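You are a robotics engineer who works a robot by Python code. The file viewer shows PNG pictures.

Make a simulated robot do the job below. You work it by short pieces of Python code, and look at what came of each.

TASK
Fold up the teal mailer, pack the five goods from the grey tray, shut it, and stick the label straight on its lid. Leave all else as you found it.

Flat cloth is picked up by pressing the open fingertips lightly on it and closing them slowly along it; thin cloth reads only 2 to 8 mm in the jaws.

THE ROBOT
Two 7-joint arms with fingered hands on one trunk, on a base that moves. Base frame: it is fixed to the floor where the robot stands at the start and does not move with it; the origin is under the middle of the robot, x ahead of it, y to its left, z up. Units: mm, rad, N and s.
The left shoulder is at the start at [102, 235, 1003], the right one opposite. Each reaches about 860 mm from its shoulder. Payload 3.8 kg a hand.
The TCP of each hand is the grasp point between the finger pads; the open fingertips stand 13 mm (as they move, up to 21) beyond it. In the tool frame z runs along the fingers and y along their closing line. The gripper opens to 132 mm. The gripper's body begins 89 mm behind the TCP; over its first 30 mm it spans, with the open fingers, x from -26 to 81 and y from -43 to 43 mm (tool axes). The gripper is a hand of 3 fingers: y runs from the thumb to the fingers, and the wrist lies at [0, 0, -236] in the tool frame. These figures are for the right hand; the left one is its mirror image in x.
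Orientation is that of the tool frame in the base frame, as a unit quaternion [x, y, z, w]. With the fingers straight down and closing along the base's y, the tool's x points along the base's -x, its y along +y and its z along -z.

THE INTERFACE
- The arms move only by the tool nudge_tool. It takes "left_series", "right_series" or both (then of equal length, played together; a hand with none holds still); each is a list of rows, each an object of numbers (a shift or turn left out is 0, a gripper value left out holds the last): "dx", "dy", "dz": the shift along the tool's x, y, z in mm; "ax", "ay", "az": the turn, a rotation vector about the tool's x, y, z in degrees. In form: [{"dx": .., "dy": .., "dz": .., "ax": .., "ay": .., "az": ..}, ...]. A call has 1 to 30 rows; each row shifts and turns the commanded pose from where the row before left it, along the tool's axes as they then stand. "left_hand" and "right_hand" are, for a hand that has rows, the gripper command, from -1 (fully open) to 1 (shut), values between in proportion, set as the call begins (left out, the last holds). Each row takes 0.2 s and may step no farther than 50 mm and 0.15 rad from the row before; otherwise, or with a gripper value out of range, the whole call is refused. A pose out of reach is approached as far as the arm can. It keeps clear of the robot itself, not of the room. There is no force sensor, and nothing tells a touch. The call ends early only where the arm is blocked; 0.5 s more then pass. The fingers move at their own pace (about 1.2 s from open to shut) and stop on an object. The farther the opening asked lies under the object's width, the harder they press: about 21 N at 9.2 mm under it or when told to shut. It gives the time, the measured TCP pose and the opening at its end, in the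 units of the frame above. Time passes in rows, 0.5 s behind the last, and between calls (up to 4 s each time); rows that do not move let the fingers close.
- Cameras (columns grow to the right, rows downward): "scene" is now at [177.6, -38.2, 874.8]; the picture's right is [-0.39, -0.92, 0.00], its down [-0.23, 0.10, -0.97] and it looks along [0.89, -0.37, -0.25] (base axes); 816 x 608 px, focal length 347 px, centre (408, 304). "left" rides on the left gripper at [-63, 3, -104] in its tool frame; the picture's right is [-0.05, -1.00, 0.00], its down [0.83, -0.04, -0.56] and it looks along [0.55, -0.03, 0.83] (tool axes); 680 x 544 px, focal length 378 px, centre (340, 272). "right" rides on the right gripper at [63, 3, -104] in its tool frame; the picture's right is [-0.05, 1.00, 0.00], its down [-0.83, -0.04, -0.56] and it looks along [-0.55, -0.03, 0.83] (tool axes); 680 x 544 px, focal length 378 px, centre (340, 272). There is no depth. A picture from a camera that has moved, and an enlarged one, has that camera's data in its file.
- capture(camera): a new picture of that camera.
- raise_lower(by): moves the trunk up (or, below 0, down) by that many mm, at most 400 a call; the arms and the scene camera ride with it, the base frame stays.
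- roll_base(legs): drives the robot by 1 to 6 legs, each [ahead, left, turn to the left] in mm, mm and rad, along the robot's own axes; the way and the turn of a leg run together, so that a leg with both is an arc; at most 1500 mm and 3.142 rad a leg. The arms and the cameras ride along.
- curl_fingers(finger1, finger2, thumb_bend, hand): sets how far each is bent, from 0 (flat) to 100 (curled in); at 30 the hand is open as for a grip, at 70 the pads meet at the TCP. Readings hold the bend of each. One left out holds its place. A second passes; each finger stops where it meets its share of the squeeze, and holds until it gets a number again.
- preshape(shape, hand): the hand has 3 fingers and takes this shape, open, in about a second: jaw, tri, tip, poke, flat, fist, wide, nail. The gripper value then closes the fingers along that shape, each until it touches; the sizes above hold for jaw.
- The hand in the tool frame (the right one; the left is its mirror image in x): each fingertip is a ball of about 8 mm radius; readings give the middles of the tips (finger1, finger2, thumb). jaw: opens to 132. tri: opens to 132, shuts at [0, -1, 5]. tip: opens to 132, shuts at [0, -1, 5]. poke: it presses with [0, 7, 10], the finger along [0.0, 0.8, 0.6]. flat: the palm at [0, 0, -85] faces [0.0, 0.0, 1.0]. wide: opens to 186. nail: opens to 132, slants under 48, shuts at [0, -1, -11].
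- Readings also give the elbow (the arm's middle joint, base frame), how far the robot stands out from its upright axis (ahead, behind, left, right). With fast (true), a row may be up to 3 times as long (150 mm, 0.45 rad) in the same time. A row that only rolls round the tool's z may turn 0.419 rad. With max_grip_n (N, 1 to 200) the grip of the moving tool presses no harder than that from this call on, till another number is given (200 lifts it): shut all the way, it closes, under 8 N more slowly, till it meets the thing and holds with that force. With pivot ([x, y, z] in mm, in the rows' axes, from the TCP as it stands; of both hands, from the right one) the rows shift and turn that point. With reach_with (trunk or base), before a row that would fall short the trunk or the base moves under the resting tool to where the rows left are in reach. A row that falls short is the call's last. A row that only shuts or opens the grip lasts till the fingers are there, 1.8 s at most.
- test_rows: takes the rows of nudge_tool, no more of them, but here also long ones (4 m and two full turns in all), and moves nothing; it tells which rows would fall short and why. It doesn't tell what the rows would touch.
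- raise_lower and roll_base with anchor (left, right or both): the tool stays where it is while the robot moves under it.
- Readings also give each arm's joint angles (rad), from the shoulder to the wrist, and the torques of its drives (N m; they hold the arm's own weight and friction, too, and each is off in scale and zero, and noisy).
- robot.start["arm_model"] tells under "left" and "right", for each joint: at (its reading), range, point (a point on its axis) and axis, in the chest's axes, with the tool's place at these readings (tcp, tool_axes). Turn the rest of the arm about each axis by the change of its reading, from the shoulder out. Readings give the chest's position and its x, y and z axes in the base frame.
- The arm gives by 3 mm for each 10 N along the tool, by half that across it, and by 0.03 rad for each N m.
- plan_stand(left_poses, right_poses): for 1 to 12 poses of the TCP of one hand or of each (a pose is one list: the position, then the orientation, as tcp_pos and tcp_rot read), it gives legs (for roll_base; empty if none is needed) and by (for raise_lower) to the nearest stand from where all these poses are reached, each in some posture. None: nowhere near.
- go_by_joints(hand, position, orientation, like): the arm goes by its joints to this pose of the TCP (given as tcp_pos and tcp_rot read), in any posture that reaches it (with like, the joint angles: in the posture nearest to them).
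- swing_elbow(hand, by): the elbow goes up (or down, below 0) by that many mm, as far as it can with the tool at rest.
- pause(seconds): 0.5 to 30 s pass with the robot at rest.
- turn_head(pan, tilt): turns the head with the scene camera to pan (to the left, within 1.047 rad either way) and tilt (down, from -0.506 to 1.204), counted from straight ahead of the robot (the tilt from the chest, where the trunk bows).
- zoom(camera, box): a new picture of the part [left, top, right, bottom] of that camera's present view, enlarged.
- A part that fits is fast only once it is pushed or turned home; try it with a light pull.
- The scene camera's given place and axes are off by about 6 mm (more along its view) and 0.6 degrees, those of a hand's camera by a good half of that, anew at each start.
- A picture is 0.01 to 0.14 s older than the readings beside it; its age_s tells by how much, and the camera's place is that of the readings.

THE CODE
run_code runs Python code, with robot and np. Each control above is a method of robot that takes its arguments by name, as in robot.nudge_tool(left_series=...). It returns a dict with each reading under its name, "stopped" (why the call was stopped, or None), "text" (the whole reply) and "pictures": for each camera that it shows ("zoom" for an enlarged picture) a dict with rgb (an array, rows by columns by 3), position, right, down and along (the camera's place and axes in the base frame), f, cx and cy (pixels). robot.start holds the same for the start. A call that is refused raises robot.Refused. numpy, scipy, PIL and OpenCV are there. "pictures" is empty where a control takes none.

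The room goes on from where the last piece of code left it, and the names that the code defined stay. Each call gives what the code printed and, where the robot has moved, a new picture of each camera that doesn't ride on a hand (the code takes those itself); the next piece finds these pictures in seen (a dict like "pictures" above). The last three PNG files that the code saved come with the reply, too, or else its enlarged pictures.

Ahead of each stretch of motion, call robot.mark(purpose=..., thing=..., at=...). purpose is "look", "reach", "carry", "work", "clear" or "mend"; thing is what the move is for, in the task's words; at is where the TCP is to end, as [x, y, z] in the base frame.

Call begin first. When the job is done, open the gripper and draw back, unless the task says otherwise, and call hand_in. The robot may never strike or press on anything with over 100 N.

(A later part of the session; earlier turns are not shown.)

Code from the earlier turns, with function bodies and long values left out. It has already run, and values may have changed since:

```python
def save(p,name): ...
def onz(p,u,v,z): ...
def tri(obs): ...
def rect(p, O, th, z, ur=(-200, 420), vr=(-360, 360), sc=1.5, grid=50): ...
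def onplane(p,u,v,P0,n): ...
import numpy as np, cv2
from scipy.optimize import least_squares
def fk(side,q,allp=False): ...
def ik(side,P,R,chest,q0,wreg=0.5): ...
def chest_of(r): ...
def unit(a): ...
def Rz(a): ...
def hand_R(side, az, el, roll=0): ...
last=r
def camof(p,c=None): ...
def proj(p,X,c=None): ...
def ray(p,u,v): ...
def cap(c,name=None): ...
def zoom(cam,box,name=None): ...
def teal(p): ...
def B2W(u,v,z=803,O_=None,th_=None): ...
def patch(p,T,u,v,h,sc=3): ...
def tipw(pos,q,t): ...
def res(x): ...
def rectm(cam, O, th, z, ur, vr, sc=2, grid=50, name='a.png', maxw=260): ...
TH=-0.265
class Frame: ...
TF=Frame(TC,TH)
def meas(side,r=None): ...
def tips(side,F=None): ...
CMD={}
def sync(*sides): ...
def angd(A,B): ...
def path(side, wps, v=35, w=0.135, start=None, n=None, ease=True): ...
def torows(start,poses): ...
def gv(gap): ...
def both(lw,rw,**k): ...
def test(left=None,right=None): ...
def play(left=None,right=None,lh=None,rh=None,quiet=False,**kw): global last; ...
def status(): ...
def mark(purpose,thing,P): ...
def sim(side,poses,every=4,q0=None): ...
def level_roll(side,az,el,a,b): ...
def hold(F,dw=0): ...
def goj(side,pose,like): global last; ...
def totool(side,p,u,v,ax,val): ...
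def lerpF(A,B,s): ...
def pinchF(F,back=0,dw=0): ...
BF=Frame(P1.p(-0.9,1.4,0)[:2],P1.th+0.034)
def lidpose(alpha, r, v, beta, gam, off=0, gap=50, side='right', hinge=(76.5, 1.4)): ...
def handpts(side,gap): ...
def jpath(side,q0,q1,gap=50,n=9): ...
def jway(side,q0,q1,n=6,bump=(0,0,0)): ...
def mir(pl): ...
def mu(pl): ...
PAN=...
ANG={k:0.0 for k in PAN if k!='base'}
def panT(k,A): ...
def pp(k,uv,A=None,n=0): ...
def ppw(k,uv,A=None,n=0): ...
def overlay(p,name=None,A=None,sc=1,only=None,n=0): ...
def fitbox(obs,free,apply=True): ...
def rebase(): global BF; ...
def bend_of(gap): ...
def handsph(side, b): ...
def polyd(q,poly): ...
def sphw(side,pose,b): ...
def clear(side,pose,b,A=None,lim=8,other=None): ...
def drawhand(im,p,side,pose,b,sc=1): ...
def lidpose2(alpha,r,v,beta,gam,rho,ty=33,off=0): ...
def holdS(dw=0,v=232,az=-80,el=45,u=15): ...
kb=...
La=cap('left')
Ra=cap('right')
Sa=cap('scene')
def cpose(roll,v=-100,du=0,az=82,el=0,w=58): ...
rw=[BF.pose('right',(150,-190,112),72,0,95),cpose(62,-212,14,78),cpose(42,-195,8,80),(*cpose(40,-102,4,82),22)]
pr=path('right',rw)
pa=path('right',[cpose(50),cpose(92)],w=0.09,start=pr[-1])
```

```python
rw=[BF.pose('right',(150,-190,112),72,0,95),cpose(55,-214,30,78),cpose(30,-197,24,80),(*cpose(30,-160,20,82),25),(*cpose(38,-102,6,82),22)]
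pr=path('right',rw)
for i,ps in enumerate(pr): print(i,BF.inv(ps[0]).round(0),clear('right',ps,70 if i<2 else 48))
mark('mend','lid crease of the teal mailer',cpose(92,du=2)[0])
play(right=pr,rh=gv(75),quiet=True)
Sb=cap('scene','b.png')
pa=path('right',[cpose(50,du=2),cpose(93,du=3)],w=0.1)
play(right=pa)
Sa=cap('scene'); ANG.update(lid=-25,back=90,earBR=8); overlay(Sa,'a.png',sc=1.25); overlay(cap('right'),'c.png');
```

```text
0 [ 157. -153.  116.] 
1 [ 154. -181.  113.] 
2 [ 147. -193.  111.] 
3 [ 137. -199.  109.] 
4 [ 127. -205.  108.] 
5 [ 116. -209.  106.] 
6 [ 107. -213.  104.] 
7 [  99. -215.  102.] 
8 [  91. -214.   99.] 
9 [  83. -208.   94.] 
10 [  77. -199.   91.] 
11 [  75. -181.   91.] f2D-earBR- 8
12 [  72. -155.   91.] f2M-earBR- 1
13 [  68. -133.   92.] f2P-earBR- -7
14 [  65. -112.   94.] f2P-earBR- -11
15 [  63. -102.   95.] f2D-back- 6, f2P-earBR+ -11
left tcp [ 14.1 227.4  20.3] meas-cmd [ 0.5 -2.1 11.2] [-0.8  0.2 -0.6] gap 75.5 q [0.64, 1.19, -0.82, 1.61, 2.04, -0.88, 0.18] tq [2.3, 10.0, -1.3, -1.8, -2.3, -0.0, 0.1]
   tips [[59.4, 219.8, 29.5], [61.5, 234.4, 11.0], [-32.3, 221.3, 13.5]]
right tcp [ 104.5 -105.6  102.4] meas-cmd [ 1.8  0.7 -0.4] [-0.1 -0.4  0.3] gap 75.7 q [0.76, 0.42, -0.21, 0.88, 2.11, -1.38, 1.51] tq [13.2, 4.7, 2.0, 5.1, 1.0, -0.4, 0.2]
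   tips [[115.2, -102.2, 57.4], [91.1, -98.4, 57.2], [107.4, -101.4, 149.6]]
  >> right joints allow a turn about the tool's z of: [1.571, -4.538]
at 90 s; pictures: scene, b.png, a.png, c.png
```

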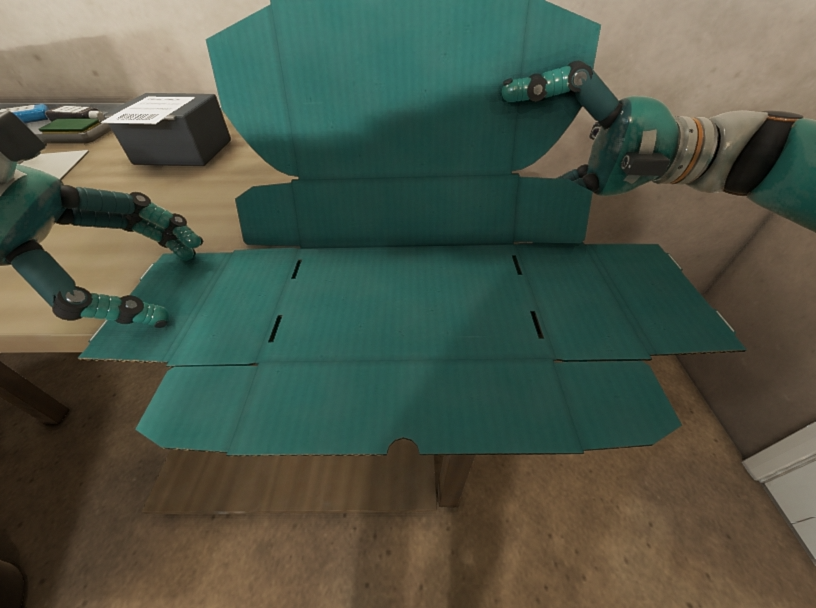

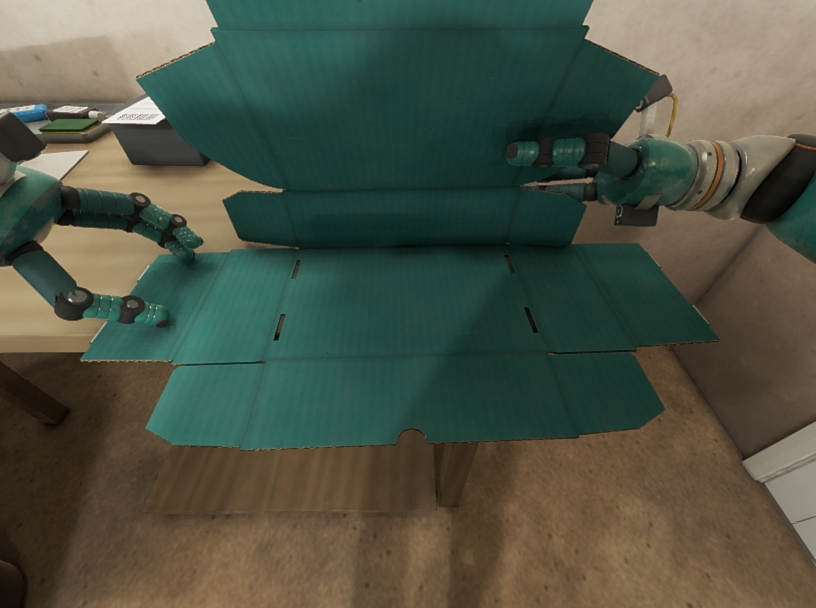

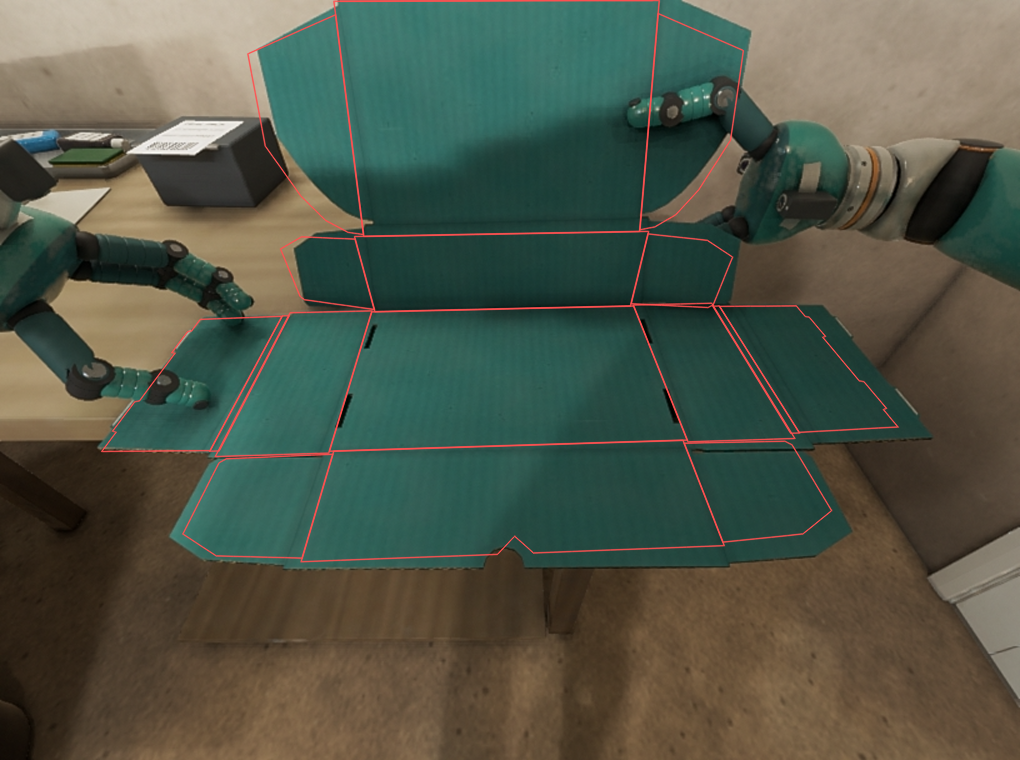

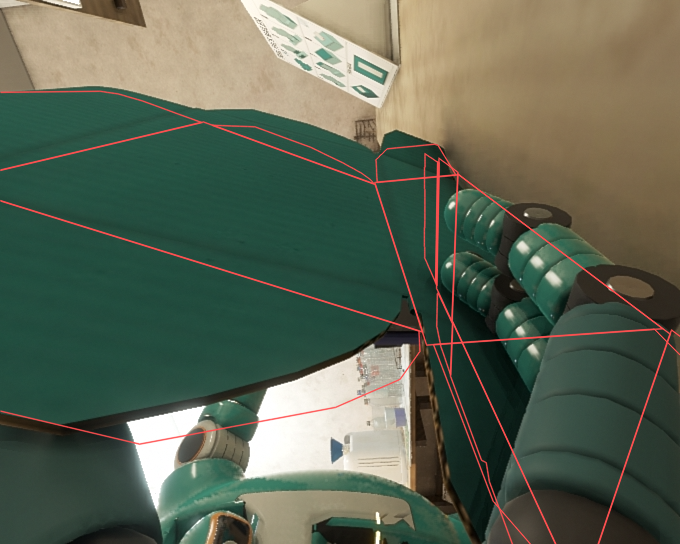

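```python
fitbox([(Sa,'base',(40.5,-114.3),(517,265)),(Sa,'base',(-40.5,-114.3),(536,325)),(Sa,'base',(40.5,114.3),(296.5,269)),(Sa,'base',(-40.5,114.3),(274.5,329)),(Sa,'front',(-149.5,117.3),(227,455)),(Sa,'front',(-149.5,-117.3),(583,453)),
 (Sa,'back',(149.7,-110),(512,174)),(Sa,'back',(149.7,110),(299,178)),(Sa,'dustR',(270.5,-173.5),(600,24)),(Sa,'dustL',(270.5,173.5),(207,40)),(Sa,'inR',(-71,-271),(745,350))],['du','dv','dth','back','lid','pitch','rollb','dw'])
overlay(Sa,'a.png',sc=1.25); overlay(cap('right'),'c.png');
```

```text
{'du': -9.9, 'dv': 0.3, 'dth': -2.6, 'back': 64.0, 'lid': 5.9, 'pitch': -0.7, 'rollb': -1.8, 'dw': 7.0} res [-0.1 -0.5  0.5 -0.2 -0.1 -0.1  1.  -0.3 -0.1 -0.3 -0.  -0.  -0.7 -0.3
 -0.2  1.3 -0.6  0.1 -0.3 -0.7  0.3  1.1]
at 90 s; pictures: a.png, c.png
```

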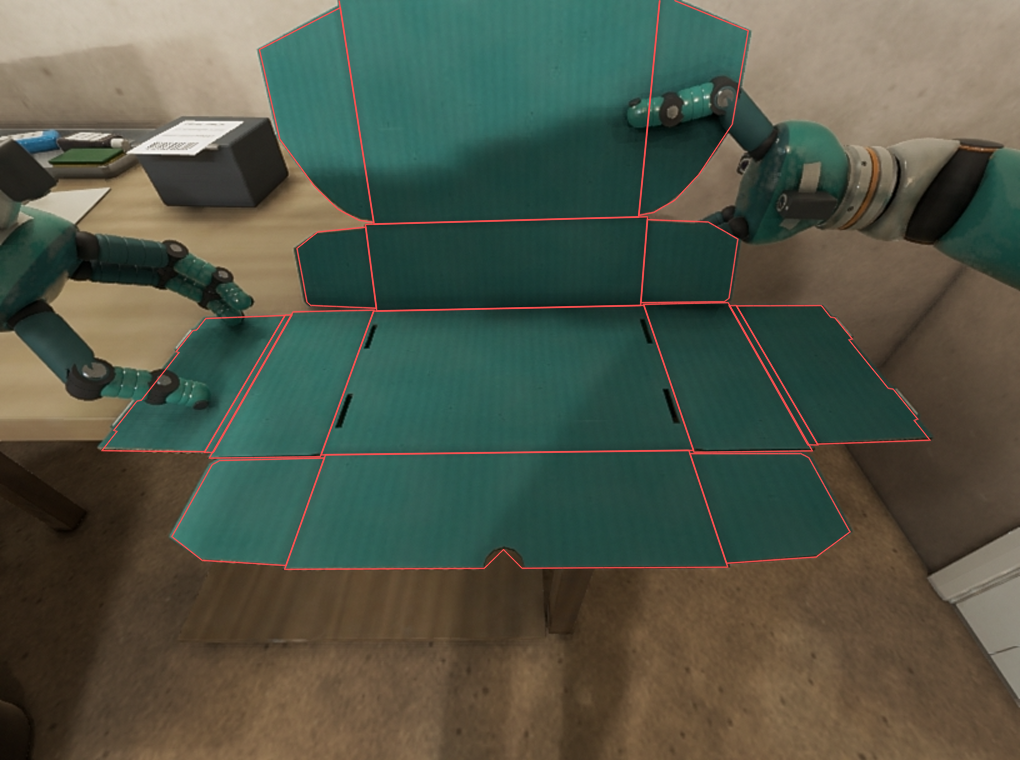

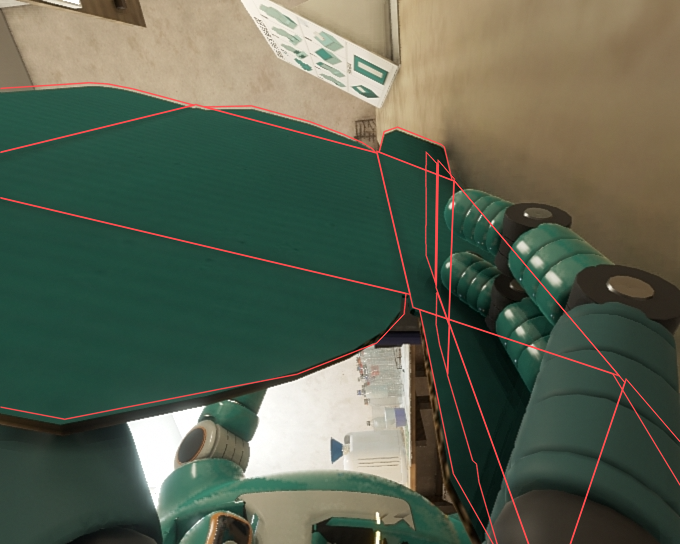

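```python
pa=path('right',[cpose(60,du=2),cpose(34,du=4)],w=0.13)
mark('mend','lid crease of the teal mailer',pa[-1][0])
play(right=pa,quiet=True)
Sa=cap('scene','b.png')
```

```text
at 93 s; pictures: scene, b.png
```

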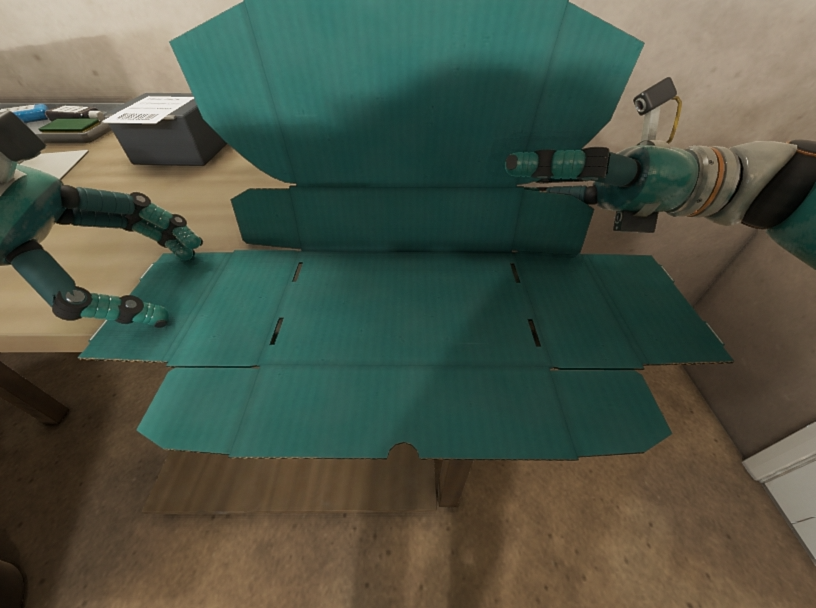

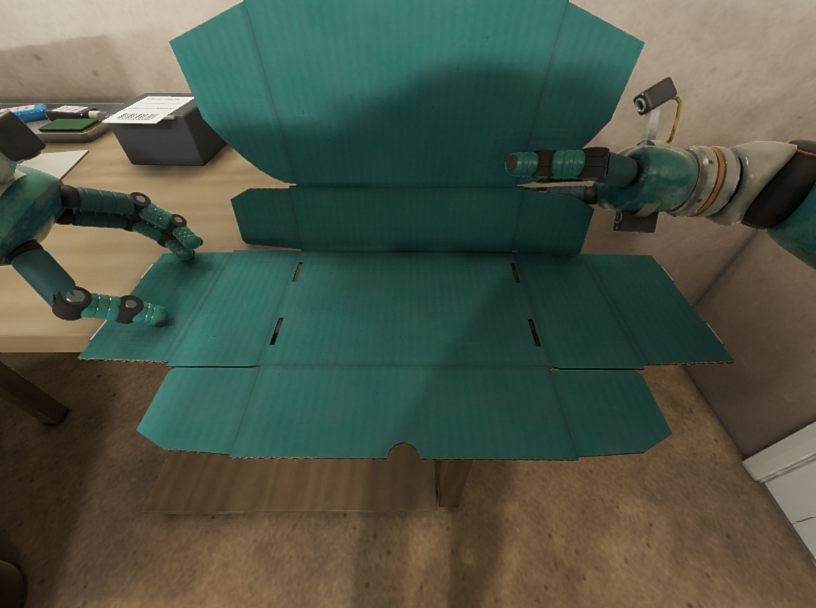

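```python
lib6=r'''
from scipy.ndimage import map_coordinates, gaussian_filter
def free_edges(k):
    pl=np.array(PAN[k][3],float); out=[]; hs=[(PAN[j][1],PAN[j][2]) for j in PAN if j!='base' and(j==k or PAN[j][0]==k)]
    cen=pl.mean(0)
    for a,b in zip(pl,np.roll(pl,-1,0)):
        if any(all(abs((x-np.array(h))@np.array([ax[1],-ax[0]]))<1.0 for x in(a,b)) for h,ax in hs): continue
        L=np.linalg.norm(b-a)
        if L<12: continue
        n=np.array([(b-a)[1],-(b-a)[0]])/L; n*=np.sign(n@((a+b)/2-cen))
        for t in np.linspace(0,1,int(L/9)+3)[1:-1]: out.append((a+(b-a)*t,(b-a)/L,n))
    return out
EDG={k:free_edges(k) for k in PAN}
EDG['base']=[(np.array([su*u,sv*v]),np.array([1.,0]),np.array([0,sv*n])) for su in(1,-1) for sv in(1,-1) for u in(32,40,48) for v,n in((112,1),(116.5,-1))]+[(np.array([su*u,sv*114.3]),np.array([0,1.]),np.array([su*n,0])) for su in(1,-1) for sv in(1,-1) for u,n in((25,1),(56,-1))]
def occluded(o,X,k,A):
    bad=np.zeros(len(X),bool); ob=BF.inv(o); Xb=BF.inv(X)
    for j in PAN:
        if j==k: continue
        R,t=panT(j,A); a=(ob-t)@R; Y=(Xb-t)@R; s=a[2]/(a[2]-Y[:,2]+1e-9); q=a[:2]+s[:,None]*(Y[:,:2]-a[:2])
        bad|=(s>0)&((1-s)*np.linalg.norm(Xb-ob,axis=1)>4)&(polyd(q,PAN[j][3])<1)
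    for side in('left','right'):
        W,r,_=sphw(side,meas(side),last[side+'_bend']); d=X-o; L=np.linalg.norm(d,axis=1); d=d/L[:,None]; t=d@(W-o).T
        e=np.linalg.norm((W-o)[None]-t[...,None]*d[:,None],axis=-1); bad|=((e<r+4)&(t>20)).any(1)
    return bad
def autofit(pics,free,rng=(14,8,4,3),verbose=True):
    Ts=[]
    for p in pics:
        a=p['rgb'].astype(np.float32); Ts.append(gaussian_filter(np.clip((a[...,1]-a[...,0])/(a[...,1]+a[...,0]+12)/0.25,0,1),0.8))
    x00=np.array([ANG[k] for k in free],float)
    for rg in rng:
        M=[]
        for p,T in zip(pics,Ts):
            o=camof(p)[0]
            for k,E in EDG.items():
                if not E: continue
                uv=np.array([e[0] for e in E]); tt=np.array([e[1] for e in E]); nn=np.array([e[2] for e in E])
                R,t=panT(k,ANG); sd=1.4*np.sign((BF.inv(o)-t)@R[:,2]); X=ppw(k,uv,None,sd)
                ok=~occluded(o,X,k,ANG)&((X-o)@camof(p)[1][:,2]>30); q=proj(p,X); d=proj(p,ppw(k,uv+tt,None,sd))-q; n=np.c_[d[:,1],-d[:,0]]; n/=np.linalg.norm(n,axis=1)[:,None]+1e-9
                m=((proj(p,ppw(k,uv+nn,None,sd))-q)*n).sum(1); n*=np.sign(m)[:,None]
                ok&=(q[:,0]>3)&(q[:,1]>3)&(q[:,0]<T.shape[1]-3)&(q[:,1]<T.shape[0]-3)&(abs(m)>0.12)
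                ss=np.arange(-rg-1,rg+1.01,0.5); Q=q[:,None]+ss[None,:,None]*n[:,None]; pr=map_coordinates(T,[Q[...,1]-.5,Q[...,0]-.5],order=1,mode='nearest')
                g=pr[:,:-4]-pr[:,4:]; sc=g*(1-0.3*abs(ss[2:-2])/rg); i=sc.argmax(1); ok&=g[np.arange(len(i)),i]>0.25
                if ok.any(): M.append((p,k,uv[ok],sd,(q+ss[2:-2][i][:,None]*n)[ok],n[ok]))
        def f(x):
            A={**ANG,**dict(zip(free,x))}; return np.r_[np.concatenate([((proj(p,ppw(k,uv,A,sd))-q)*n).sum(1) for p,k,uv,sd,q,n in M]),0.03*(x-x00)]
        s=least_squares(f,[ANG[k] for k in free],loss='cauchy',f_scale=max(rg/4,1)); ANG.update(zip(free,map(float,s.x)))
    sd=np.sqrt(np.diag(np.linalg.pinv(s.jac.T@s.jac)))
    if verbose: print(' '.join('%s=%.1f(%.1f)'%(k,ANG[k],e) for k,e in zip(free,sd)),'n',len(s.fun),'med %.2f'%np.median(abs(s.fun)))
'''
open('lib6.py','w').write(lib6); exec(lib6)
ANG.update(dw=0,pitch=0,rollb=0,back=78,lid=10)
fitbox([(Sa,'base',(40.5,-114.3),(515.5,272.5)),(Sa,'base',(-40.5,-114.3),(534.5,332)),(Sa,'base',(40.5,114.3),(297,272)),(Sa,'base',(-40.5,114.3),(276.5,331)),
 (Sa,'back',(149.7,-110),(517,185)),(Sa,'back',(149.7,110),(295,185)),(Sa,'dustR',(270.5,-173.5),(643,41)),(Sa,'dustL',(270.5,173.5),(170,41))],['du','dv','dth','back','lid'])
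Ra=cap('right'); La=cap('left')
autofit([Sa,Ra,La],['du','dv','dth','back','lid','earBL','earBR','dustR','dustL','tuck','front','outR'])
overlay(Sa,'a.png',sc=1.25);
```

```text
{'du': -10.0, 'dv': -0.3, 'dth': -2.4, 'back': 78.6, 'lid': 17.4} res [-0.5 -0.1 -0.2 -0.2  0.4 -0.2  0.4  0.  -1.2  1.8  1.8  1.3 -0.4  0.7
 -0.2 -0.5]
du=-10.0(0.1) dv=-0.4(0.1) dth=-2.5(0.0) back=80.1(0.2) lid=16.5(0.4) earBL=-11.5(0.3) earBR=8.5(0.7) dustR=-1.1(0.4) dustL=-0.9(1.0) tuck=-0.0(33.3) front=-1.0(0.2) outR=-0.2(0.1) n 351 med 0.48
at 93 s; pictures: a.png
```

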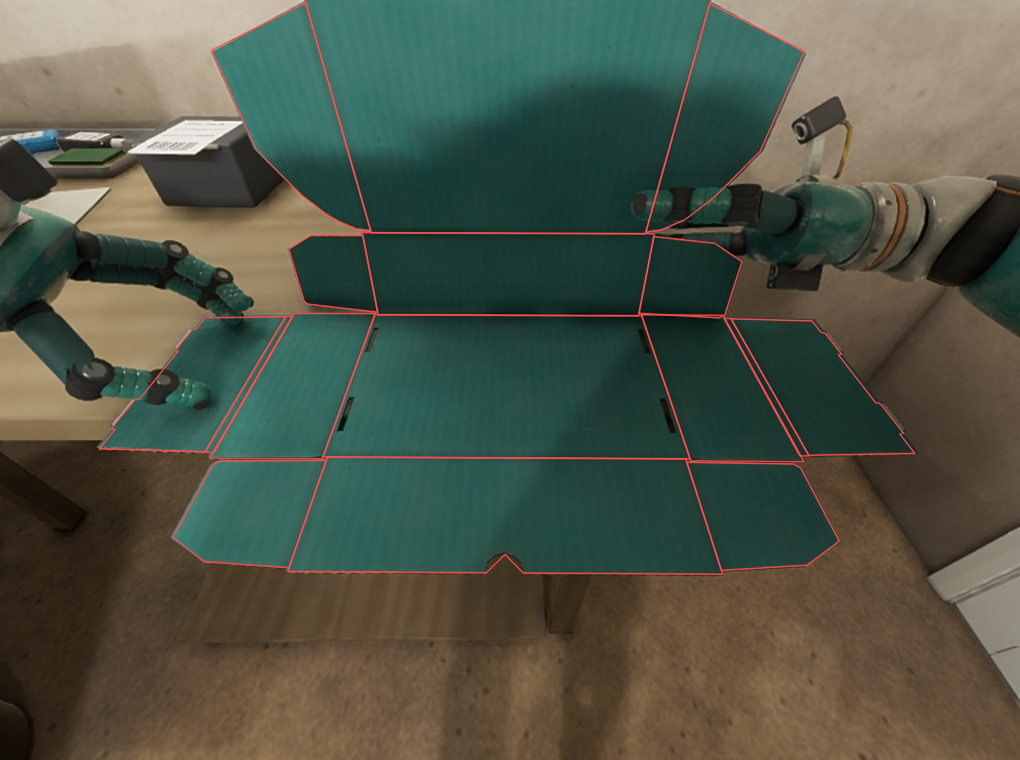

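```python
rebase(); ANG.update(front=0,outR=0,dustL=0,dustR=0)
def touch(side,k,uv,A,az,el,roll=0,b=70,face=-1,off=0,parts=('f1','f2','th')):
    A={**ANG,**A}; R=hand_R(side,az,el,roll); S,nm=handsph(side,[b]*3 if np.isscalar(b) else b)
    idx=[i for i,n in enumerate(nm) if n[:2] in parts and n[2]=='T']; Rp,t=panT(k,A); n=face*Rp[:,2]
    X=S[idx,:3]@R.T; c=X.mean(0); d=((X-c)@n-S[idx,3]).min()
    return BF.p(pp(k,uv,A)+n*(1.4-d+off)-c),BF.R@R
def holdB(dw=0,u=40,v=55,az=-22,el=60,g=45.5):
    fa=[12,g,4.3]; fb=[0,-g,4.3]
    return BF.pose('left',(u,v,10.8+dw),az,el,level_roll('left',az,el,fa,fb),tip=(np.array(fa)+fb)/2)
print(TF.inv(BF.O),BF.th-TH)
hb=holdB(u=36,az=-18); fk_=[(0,50,-4),(20,50,-2),(45,50,0),(70,50,5),(95,48,14),(120,48,26),(135,48,34),(145,48,38)]
fw=[touch('right','front',(-76.5-52,-62),dict(front=a),az,el) for a,az,el in fk_]
for (a,_,_),ps in zip(fk_,fw): print(a,clear('right',ps,70,dict(front=a),other=(hb,48)),'|',clear('left',hb,48,dict(front=a)))
pl=path('left',[holdS(45,v=215,az=-72,el=48,u=12),holdB(55,u=20,v=100,az=-35,el=56),(*holdB(-8,u=36,az=-18),16)])
for i,ps in enumerate(pl): print(i,clear('left',ps,48))
sim('left',pl,5)
rw=[(*cpose(30,-205,8,80),25),BF.pose('right',(-20,-245,105),66,3,15),BF.pose('right',(-160,-175,70),55,0,0),BF.pose('right',(-182,-125,-20),50,-3,0),(*touch('right','front',(-128.5,-62),dict(front=0),50,-4,off=6),20)]
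pr=path('right',rw)
for i,ps in enumerate(pr): print(i,BF.inv(ps[0]).round(0),clear('right',ps,48 if i<6 else 70))
pa=path('right',fw,v=14,start=pr[-1]); sim('right',pr+pa,5); test(pl,pr+pa)
```

```text
[ 39.6 141.9   0. ] -0.0052217253918038775
0 f1M-front- -0, f1P-earFR- -0 | f2T-base+ -0, f1T-back+ 2, f2T-table 3
20 f1M-front- -0, f1P-earFR- 1 | f2T-base+ -0, f1T-back+ 2, f2T-table 3
45 f1T-front- -0, f1P-earFR- 3 | f2T-base+ -0, f1T-back+ 2, f2T-table 3
70 f1T-front- -0, f1P-earFR- 4 | f2T-base+ -0, f1T-back+ 2, f2T-table 3
95 f1T-front- 0 | f2T-base+ -0, f1T-back+ 2, f2T-table 3
120 f2T-front- -0 | f2T-base+ -0, f1T-back+ 2, f2T-table 3
135 f2T-front- -0 | f2T-base+ -0, thP-front+ 5, f1T-back+ 2, f2T-table 3
145 f2T-front- 0 | f2T-base+ -0, thP-front- 3, f1T-back+ 2, f2T-table 3
0 
1 
2 
3 
4 
5 
6 
7 
8 
9 
10 f1T-back+ 7
11 f2T-base+ 1, f1T-back+ 3, f2T-table 4
12 f2T-base+ -8, f1T-back+ 0, f2T-table -5
0 [0.65, 1.23, -0.83, 1.69, 1.99, -0.84, 0.28] err 0.0 elbow [-284.  509.  289.] wrist [-27. 386. 199.]
5 [0.79, 1.07, -0.87, 2.13, 0.96, -1.0, 1.84] err 0.0 elbow [-238.  475.  269.] wrist [-81. 221. 263.]
10 [0.87, 0.71, -0.96, 2.02, 0.6, -1.37, 2.33] err 0.0 elbow [-189.  384.  209.] wrist [-79. 108. 239.]
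12 [0.85, 0.64, -0.99, 1.93, 0.53, -1.39, 2.4] err 0.0 elbow [-188.  365.  194.] wrist [-74.  90. 214.]
0 [  77. -112.   93.] f2P-earBR- 4
1 [  79. -141.   92.] 
2 [  77. -166.   91.] 
3 [  70. -188.   91.] 
4 [  60. -204.   91.] 
5 [  36. -221.   96.] 
6 [   2. -237.  103.] 
7 [ -29. -247.  105.] 
8 [ -63. -242.  102.] 
9 [ -99. -226.   95.] 
10 [-131. -204.   86.] 
11 [-155. -183.   75.] 
12 [-165. -165.   57.] 
13 [-173. -148.   20.] 
14 [-180. -132.  -13.] 
15 [-183. -118.  -21.] 
16 [-177. -104.  -24.] 
17 [-164.  -88.  -25.] f1T-front- 6
18 [-145.  -72.  -26.] f1M-front- 6, f1P-earFR- 6
19 [-134.  -65.  -26.] f1M-front- 6, f1P-earFR- 6
0 [0.57, 0.41, -0.1, 1.14, 2.01, -1.38, 0.57] err 0.0 elbow [-245. -361.  124.] wrist [  52. -347.   93.]
5 [0.32, 0.54, 0.07, 1.38, 2.05, -1.36, 0.48] err 0.0 elbow [-323. -417.  113.] wrist [ -26. -449.  102.]
10 [-0.35, 0.31, 0.21, 2.06, 1.91, -1.14, 0.16] err 0.0 elbow [-551. -358.   98.] wrist [-256. -405.   91.]
15 [-0.51, -0.03, 0.04, 1.81, 1.88, -1.14, -0.44] err 0.0 elbow [-595. -243.  102.] wrist [-334. -299.  -34.]
20 [-0.4, -0.1, -0.03, 1.76, 1.78, -1.04, -0.42] err 0.0 elbow [-558. -220.   86.] wrist [-286. -246.  -36.]
25 [-0.43, -0.06, -0.1, 2.11, 1.4, -0.93, 0.07] err 0.0 elbow [-568. -231.   89.] wrist [-270. -245.   63.]
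30 [-0.07, -0.18, -0.1, 2.29, 0.49, -1.42, 0.82] err 0.0 elbow [-456. -198.   62.] wrist [-184. -208.  187.]
31 [-0.02, -0.18, -0.1, 2.27, 0.43, -1.47, 0.86] err 0.0 elbow [-441. -198.   61.] wrist [-173. -202.  194.]
left_series every row is in reach
left fingertips at the last pose, as now bent (base frame): [[462.0, -182.0, 815.0], [448.0, -166.0, 804.0], [396.0, -244.0, 804.0]]
right_series every row is in reach
right fingertips at the last pose, as now bent (base frame): [[344.0, -328.0, 856.0], [332.0, -337.0, 837.0], [288.0, -255.0, 847.0]]
at 93 s; pictures: scene
```

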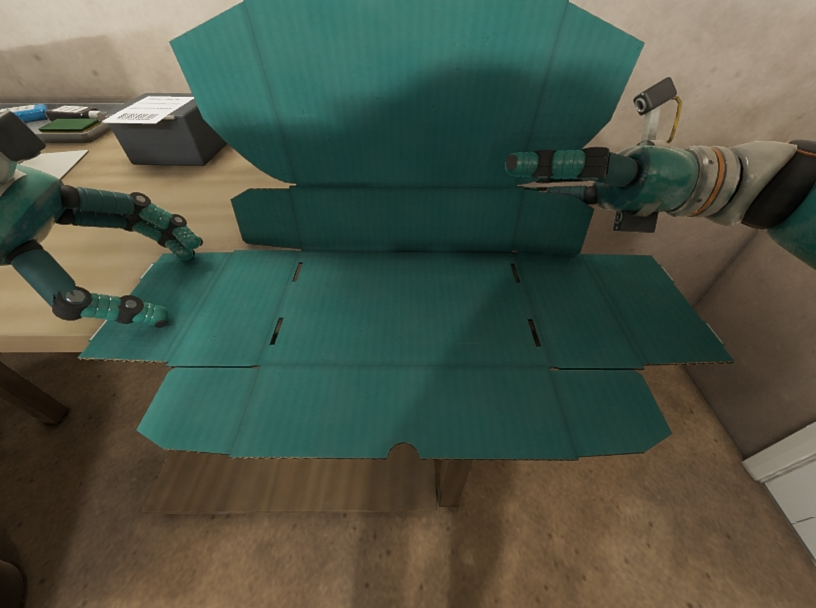

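```python
hbp=dict(u=38,v=45,az=-12,el=64)
hb=holdB(**hbp); fk_=[(0,55,-9),(20,55,-6),(45,54,-2),(70,54,5),(95,54,14),(120,54,27),(135,54,35),(145,54,39)]
fw=[touch('right','front',(-76.5-52,-75),dict(front=a),az,el) for a,az,el in fk_]
for (a,_,_),ps in zip(fk_,fw): print(a,clear('right',ps,70,dict(front=a),other=(hb,48)),'|',clear('left',hb,48,dict(front=a),lim=12))
pl=path('left',[holdS(45,v=215,az=-72,el=48,u=12),holdB(55,u=20,v=95,az=-30,el=58),(*holdB(-7,**hbp),16)])
rw=[(*cpose(30,-205,8,80),25),BF.pose('right',(-20,-245,105),66,3,15),BF.pose('right',(-160,-180,70),58,0,0),BF.pose('right',(-182,-140,-18),55,-7,0),(*touch('right','front',(-128.5,-75),dict(front=0),55,-9,off=5),20)]
pr=path('right',rw)
mark('reach','front wall of the teal mailer',pr[-1][0])
play(pl[:6],pr[:6],quiet=True)
play(pl[6:],pr[6:],rh=1)
Sa=cap('scene'); autofit([Sa,cap('left')],['du','dv','dth','back','lid','earBL','earBR']); overlay(Sa,'a.png');
```

```text
0 f1T-front- 0, f1M-earFR- 3 | f2T-base+ -0, f1T-back+ 3, cam-lid+ 9, f2T-table 3
20 f1T-front- 0, f1M-earFR- 2 | f2T-base+ -0, f1T-back+ 3, cam-lid+ 9, f2T-table 3
45 f1M-front- -1, f1M-earFR- 1 | f2T-base+ -0, f1T-back+ 3, cam-lid+ 9, f2T-table 3
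70 f1M-front- -1, f1M-earFR- -0 | f2T-base+ -0, f1T-back+ 3, cam-lid+ 9, f2T-table 3
95 f1M-front- -1, f1M-earFR- 1 | f2T-base+ -0, f1T-back+ 3, cam-lid+ 9, f2T-table 3
120 f2T-front- 0, f2M-earFR- 5 | f2T-base+ -0, f1T-back+ 3, cam-lid+ 9, f2T-table 3
135 f2T-front- 0 | f2T-base+ -0, f1T-back+ 3, cam-lid+ 9, f2T-table 3
145 f2T-front- -0 | f2T-base+ -0, f1T-back+ 3, cam-lid+ 9, f2T-table 3
left tcp [40.8 44.  18.6] meas-cmd [-0.4  0.5  8.3] [ 0.1 -0.1 -0.1] gap 73.9 q [1.0, 0.62, -1.09, 1.88, 0.64, -1.44, 2.57] tq [6.1, 1.9, 0.2, 0.8, 1.1, 0.7, 0.2]
   tips [[67.4, 81.7, 22.0], [47.1, 89.8, 11.8], [27.6, 0.9, 12.5]]
right tcp [-132.8  -77.2  -24.2] meas-cmd [1.3 1.2 1.6] [ 0.3 -0.1  0.1] gap 0.0 q [-0.3, -0.03, 0.0, 1.61, 1.93, -1.17, -0.49] tq [0.6, -0.7, -0.7, 5.4, 0.7, -0.3, 0.1]
   tips [[-129.7, -77.0, -11.8], [-127.0, -73.7, -36.3], [-131.7, -74.9, -23.8]]
  >> left joints allow a turn about the tool's z of: [6.283, -1.396]
  >> right joints allow a turn about the tool's z of: [4.014, -0.349]
du=-0.3(0.1) dv=0.0(0.1) dth=0.0(0.0) back=79.2(0.6) lid=17.0(1.0) earBL=-12.6(0.6) earBR=1.9(0.9) n 233 med 0.48
at 100 s; pictures: scene, a.png
```

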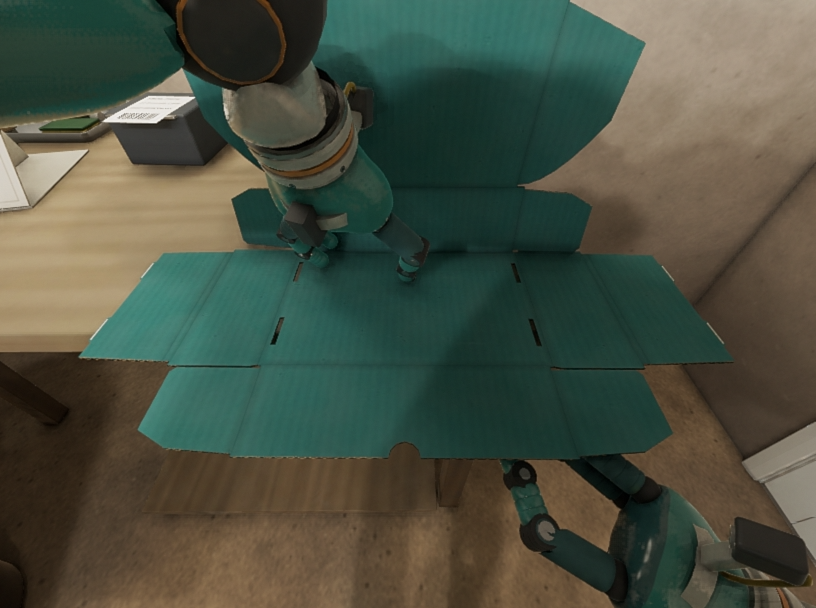

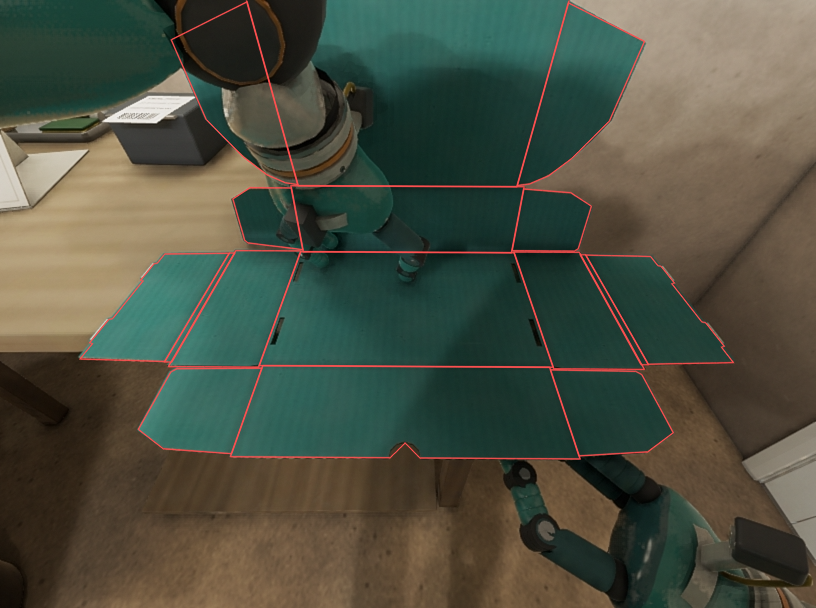

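```python
pa=path('right',fw[:6],v=13)
mark('work','front wall of the teal mailer',fw[-1][0])
play(right=pa)
Sa=cap('scene'); ANG.update(front=120); autofit([Sa,cap('right')],['du','dv','dth','front','earFL','earFR','pitch','rollb','dw']); overlay(Sa,'a.png',sc=1.25);
```

```text
left tcp [43.  39.5 18.7] meas-cmd [ 1.7 -4.   8.4] [ 0.1 -0.8  0. ] gap 74.2 q [1.0, 0.61, -1.09, 1.87, 0.63, -1.44, 2.58] tq [4.8, 4.6, -1.8, 0.3, 1.8, -1.2, 0.2]
   tips [[69.5, 77.2, 22.4], [49.3, 83.2, 11.5], [30.2, -7.1, 13.0]]
right tcp [-71.2 -77.8  60.3] meas-cmd [-1.7 -0.1  3.3] [ 0.4 -0.1  0.3] gap 0.0 q [-0.1, 0.14, -0.13, 2.27, 0.85, -1.17, 0.84] tq [4.2, 0.4, 1.2, 5.2, 0.2, 1.3, -0.0]
   tips [[-65.9, -71.3, 69.7], [-70.9, -80.9, 48.0], [-70.2, -75.8, 59.2]]
  >> right joints allow a turn about the tool's z of: [0.524, -6.283]
du=10.0(0.2) dv=-4.9(0.2) dth=4.6(0.1) front=98.6(0.3) earFL=-1.3(0.3) earFR=0.0(33.3) pitch=-0.1(0.1) rollb=-0.1(0.1) dw=0.1(0.2) n 251 med 0.48
at 105 s; pictures: scene, a.png
```

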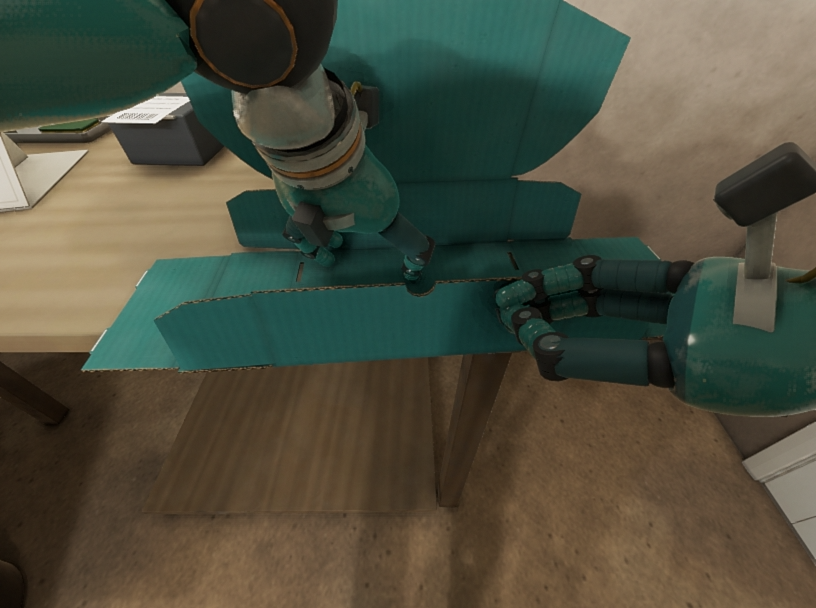

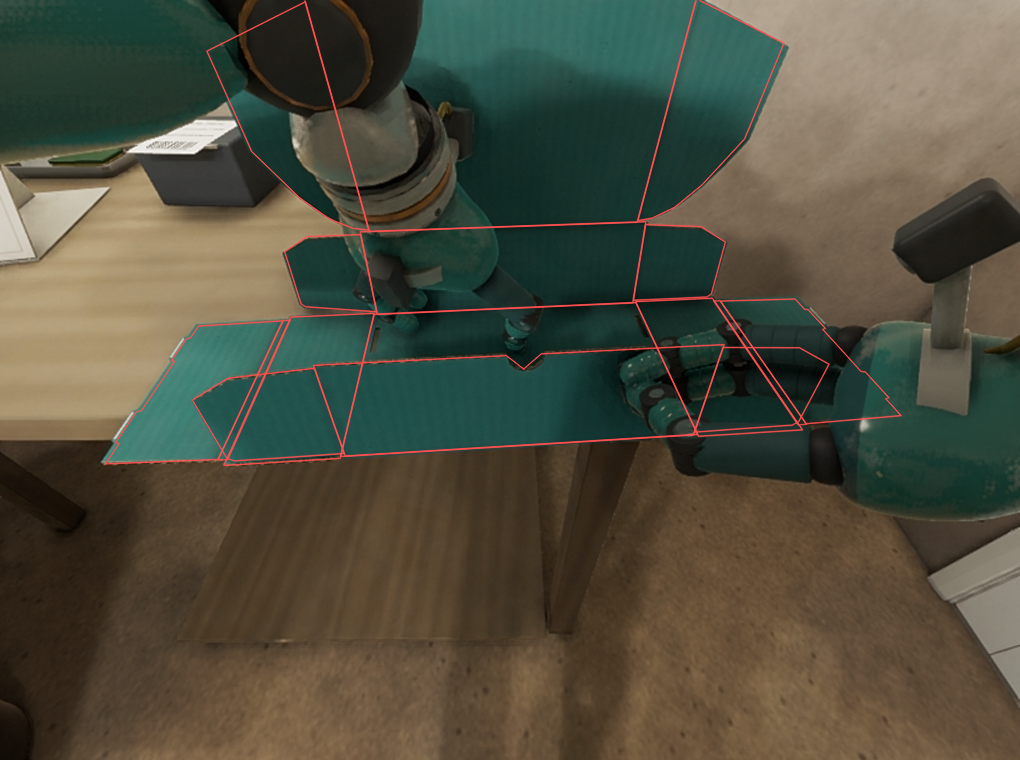

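```python
ANG.update(pitch=0,rollb=0,dw=0,earFR=0); rebase()
P,R_=CMD['left']
pl=path('left',[(P+[0,0,-7],R_)],v=5)
print(BF.inv(meas('right')[0]), clear('right',meas('right'),70), '|',clear('left',meas('left'),48,dict(front=145),lim=12))
fw2=[touch('right','front',(-76.5-r,-66),dict(front=a),az,el) for a,az,el,r in[(104,50,28,56),(120,50,33,55),(135,50,38,54),(146,50,42,53)]]
for ps,a in zip(fw2,(104,120,135,146)): print(BF.inv(ps[0]),clear('right',ps,70,dict(front=a),other=(meas('left'),48)))
pa=path('right',fw2,v=11)
play(pl,[CMD['right']]*2+pa)
Sa=cap('scene'); ANG.update(front=142); autofit([Sa,cap('right')],['du','dv','dth','front','earFL','earFR']); overlay(Sa,'a.png',sc=1.25);
```

```text
[-86.7 -66.3  60.3] f1T-front- -2, f2M-earFR- 7 | thT-base+ 1, thP-front- 7, f1T-back+ 5, thT-table 4
[-82.3 -68.3  62. ] f1T-front- 0
[-66.7 -68.1  59.5] f2T-front- -0
[-54.4 -67.9  54.3] f2T-front- -0
[-46.5 -67.7  48.5] f2T-front- -0
left tcp [35.7 41.  20.2] meas-cmd [ 0.7 -4.7 16.9] [-0.6 -0.8 -0.3] gap 74.1 q [1.0, 0.61, -1.09, 1.87, 0.62, -1.43, 2.57] tq [-0.8, 5.3, -5.1, -2.8, 2.2, -1.3, 0.1]
   tips [[65.3, 76.5, 23.5], [46.1, 86.9, 12.9], [18.7, -1.5, 14.5]]
right tcp [-47.2 -67.2  50.6] meas-cmd [-0.7  0.5  2.1] [ 0.4  0.  -0. ] gap 0.0 q [0.16, 0.16, -0.17, 2.19, 0.65, -1.46, 1.08] tq [7.1, -0.2, 1.5, 4.4, -0.5, 1.2, 0.0]
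   tips [[-38.5, -60.5, 56.8], [-50.3, -72.6, 40.1], [-46.3, -65.5, 48.9]]
  >> left joints allow a turn about the tool's z of: [6.283, -1.396]
  >> right joints allow a turn about the tool's z of: [0.698, -6.283]
du=0.4(0.2) dv=-0.4(0.2) dth=0.4(0.1) front=133.4(0.4) earFL=-4.9(0.7) earFR=-11.1(1.9) n 194 med 0.73
at 110 s; pictures: scene, a.png
```

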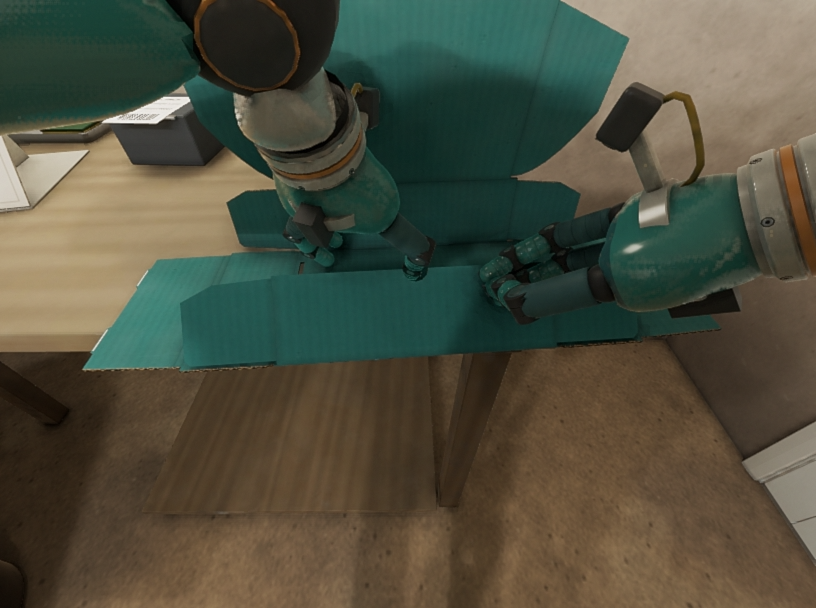

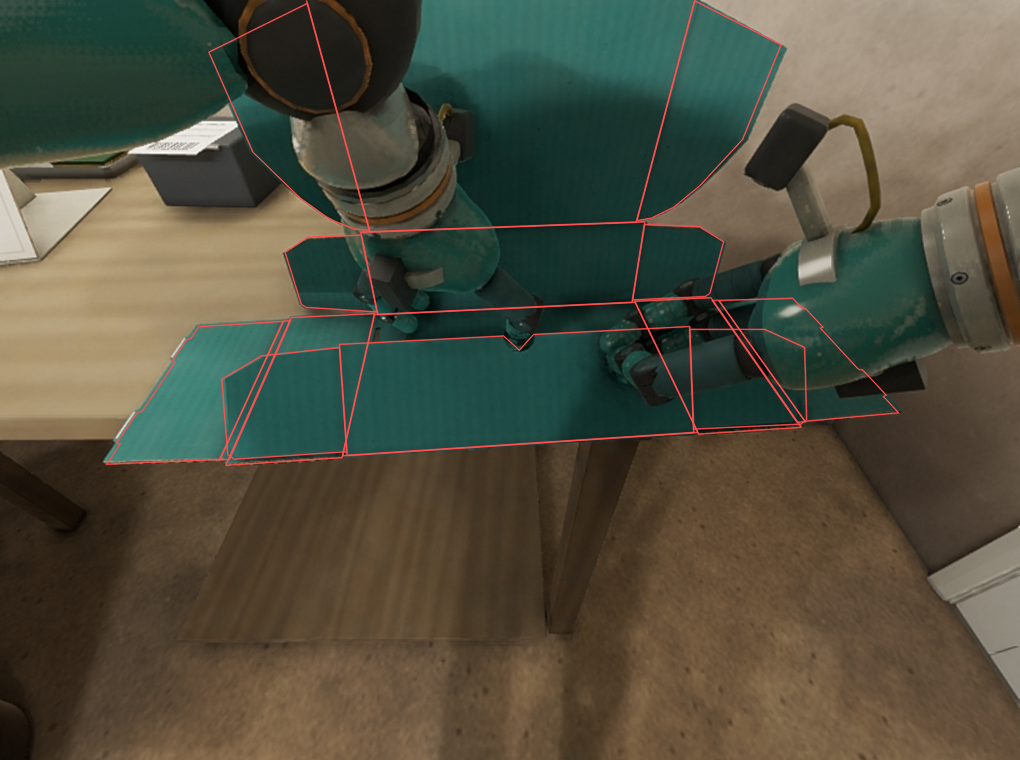

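```python
P,R_=CMD['right']
pa=path('right',[(P+BF.R@np.array([11,0,-5.5]),R_)],v=6)
play(right=pa+[pa[-1]]*5)
Sa=cap('scene'); ANG.update(front=145); autofit([Sa,cap('right')],['du','dv','dth','front','earFL','earFR']); overlay(Sa,'a.png',sc=1.25);
t=tips('right',BF)[1]; print(180-np.degrees(np.arctan2(t[2]-1.4,t[0]+76.5)-np.arcsin(9.4/np.hypot(t[2]-1.4,t[0]+76.5))))
```

```text
left tcp [35.9 41.5 18.6] meas-cmd [ 0.9 -4.3 15.3] [-0.4 -1.   0. ] gap 73.6 q [1.0, 0.61, -1.09, 1.87, 0.62, -1.44, 2.58] tq [0.4, 4.0, -5.1, -2.0, 2.5, -1.3, 0.1]
   tips [[65.3, 77.0, 22.1], [46.3, 86.4, 10.9], [19.3, -1.6, 12.7]]
right tcp [-40.3 -69.7  46.5] meas-cmd [-4.8 -2.   3.5] [ 0.2  0.4 -0. ] gap 0.0 q [0.18, 0.16, -0.16, 2.15, 0.65, -1.45, 1.07] tq [7.4, 0.8, 1.7, 3.1, -1.0, 1.7, -0.1]
   tips [[-30.4, -63.8, 53.5], [-47.6, -74.2, 36.5], [-40.8, -66.2, 44.2]]
  >> right joints allow a turn about the tool's z of: [0.698, -6.283]
du=1.3(0.2) dv=-0.5(0.2) dth=0.6(0.1) front=136.3(0.3) earFL=-20.1(4.3) earFR=-9.3(1.7) n 184 med 0.55
141.33495142149923
at 115 s; pictures: scene, a.png
```

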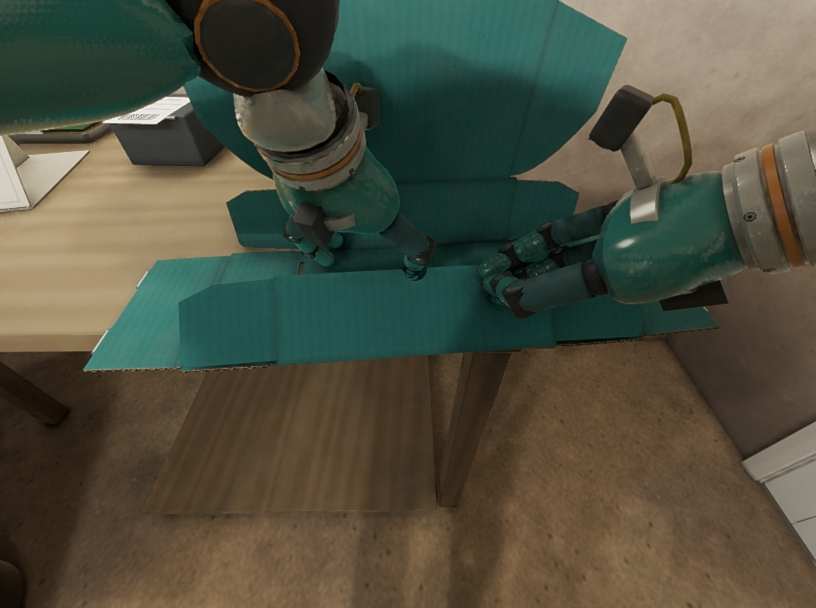

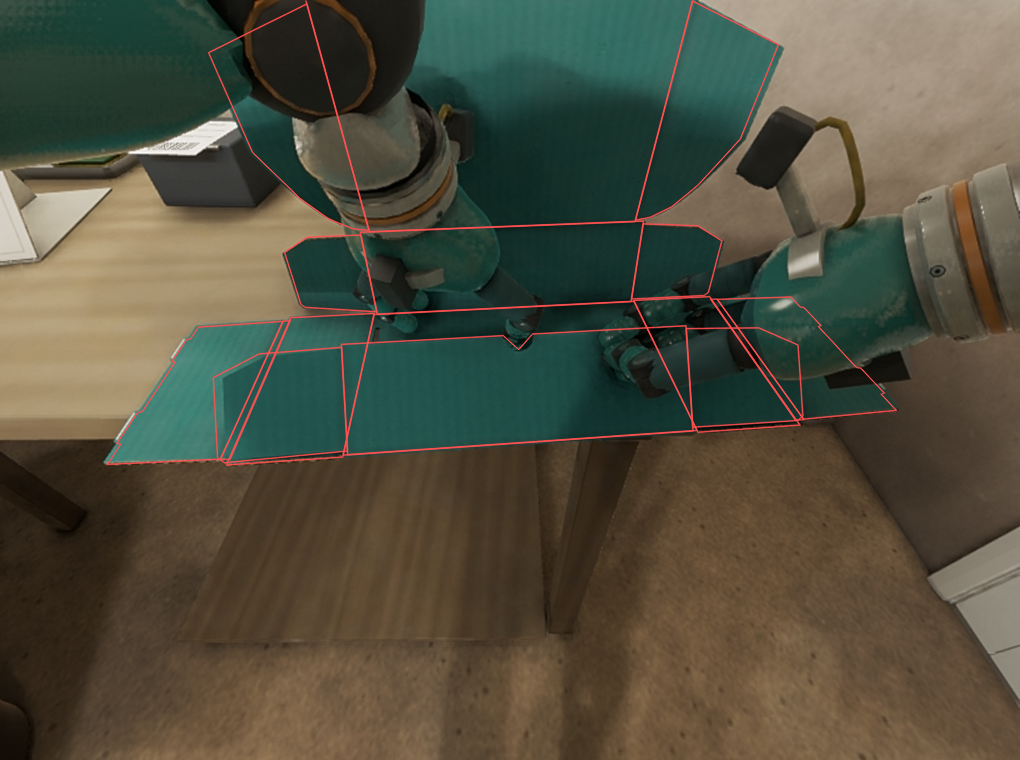

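```python
ANG.update(earFL=0,earFR=0)
fw3=[touch('right','front',(-76.5-r,-72),dict(front=a),az,el) for a,az,el,r in[(120,52,36,55),(95,54,30,56),(60,56,24,56)]]
pa=path('right',fw3,v=18)
mark('work','front wall of the teal mailer',pa[-1][0])
play(right=pa,quiet=True)
Sa=cap('scene'); ANG.update(front=75); autofit([Sa,cap('right')],['du','dv','dth','front','earFL','earFR']); overlay(Sa,'a.png',sc=1.25); overlay(cap('right'),'b.png')
print(clear('right',meas('right'),70))
```

```text
du=0.2(0.2) dv=-0.4(0.2) dth=0.5(0.1) front=79.9(0.2) earFL=-1.4(0.3) earFR=-0.6(0.6) n 273 med 0.50
at 122 s; pictures: scene, a.png, b.png
```

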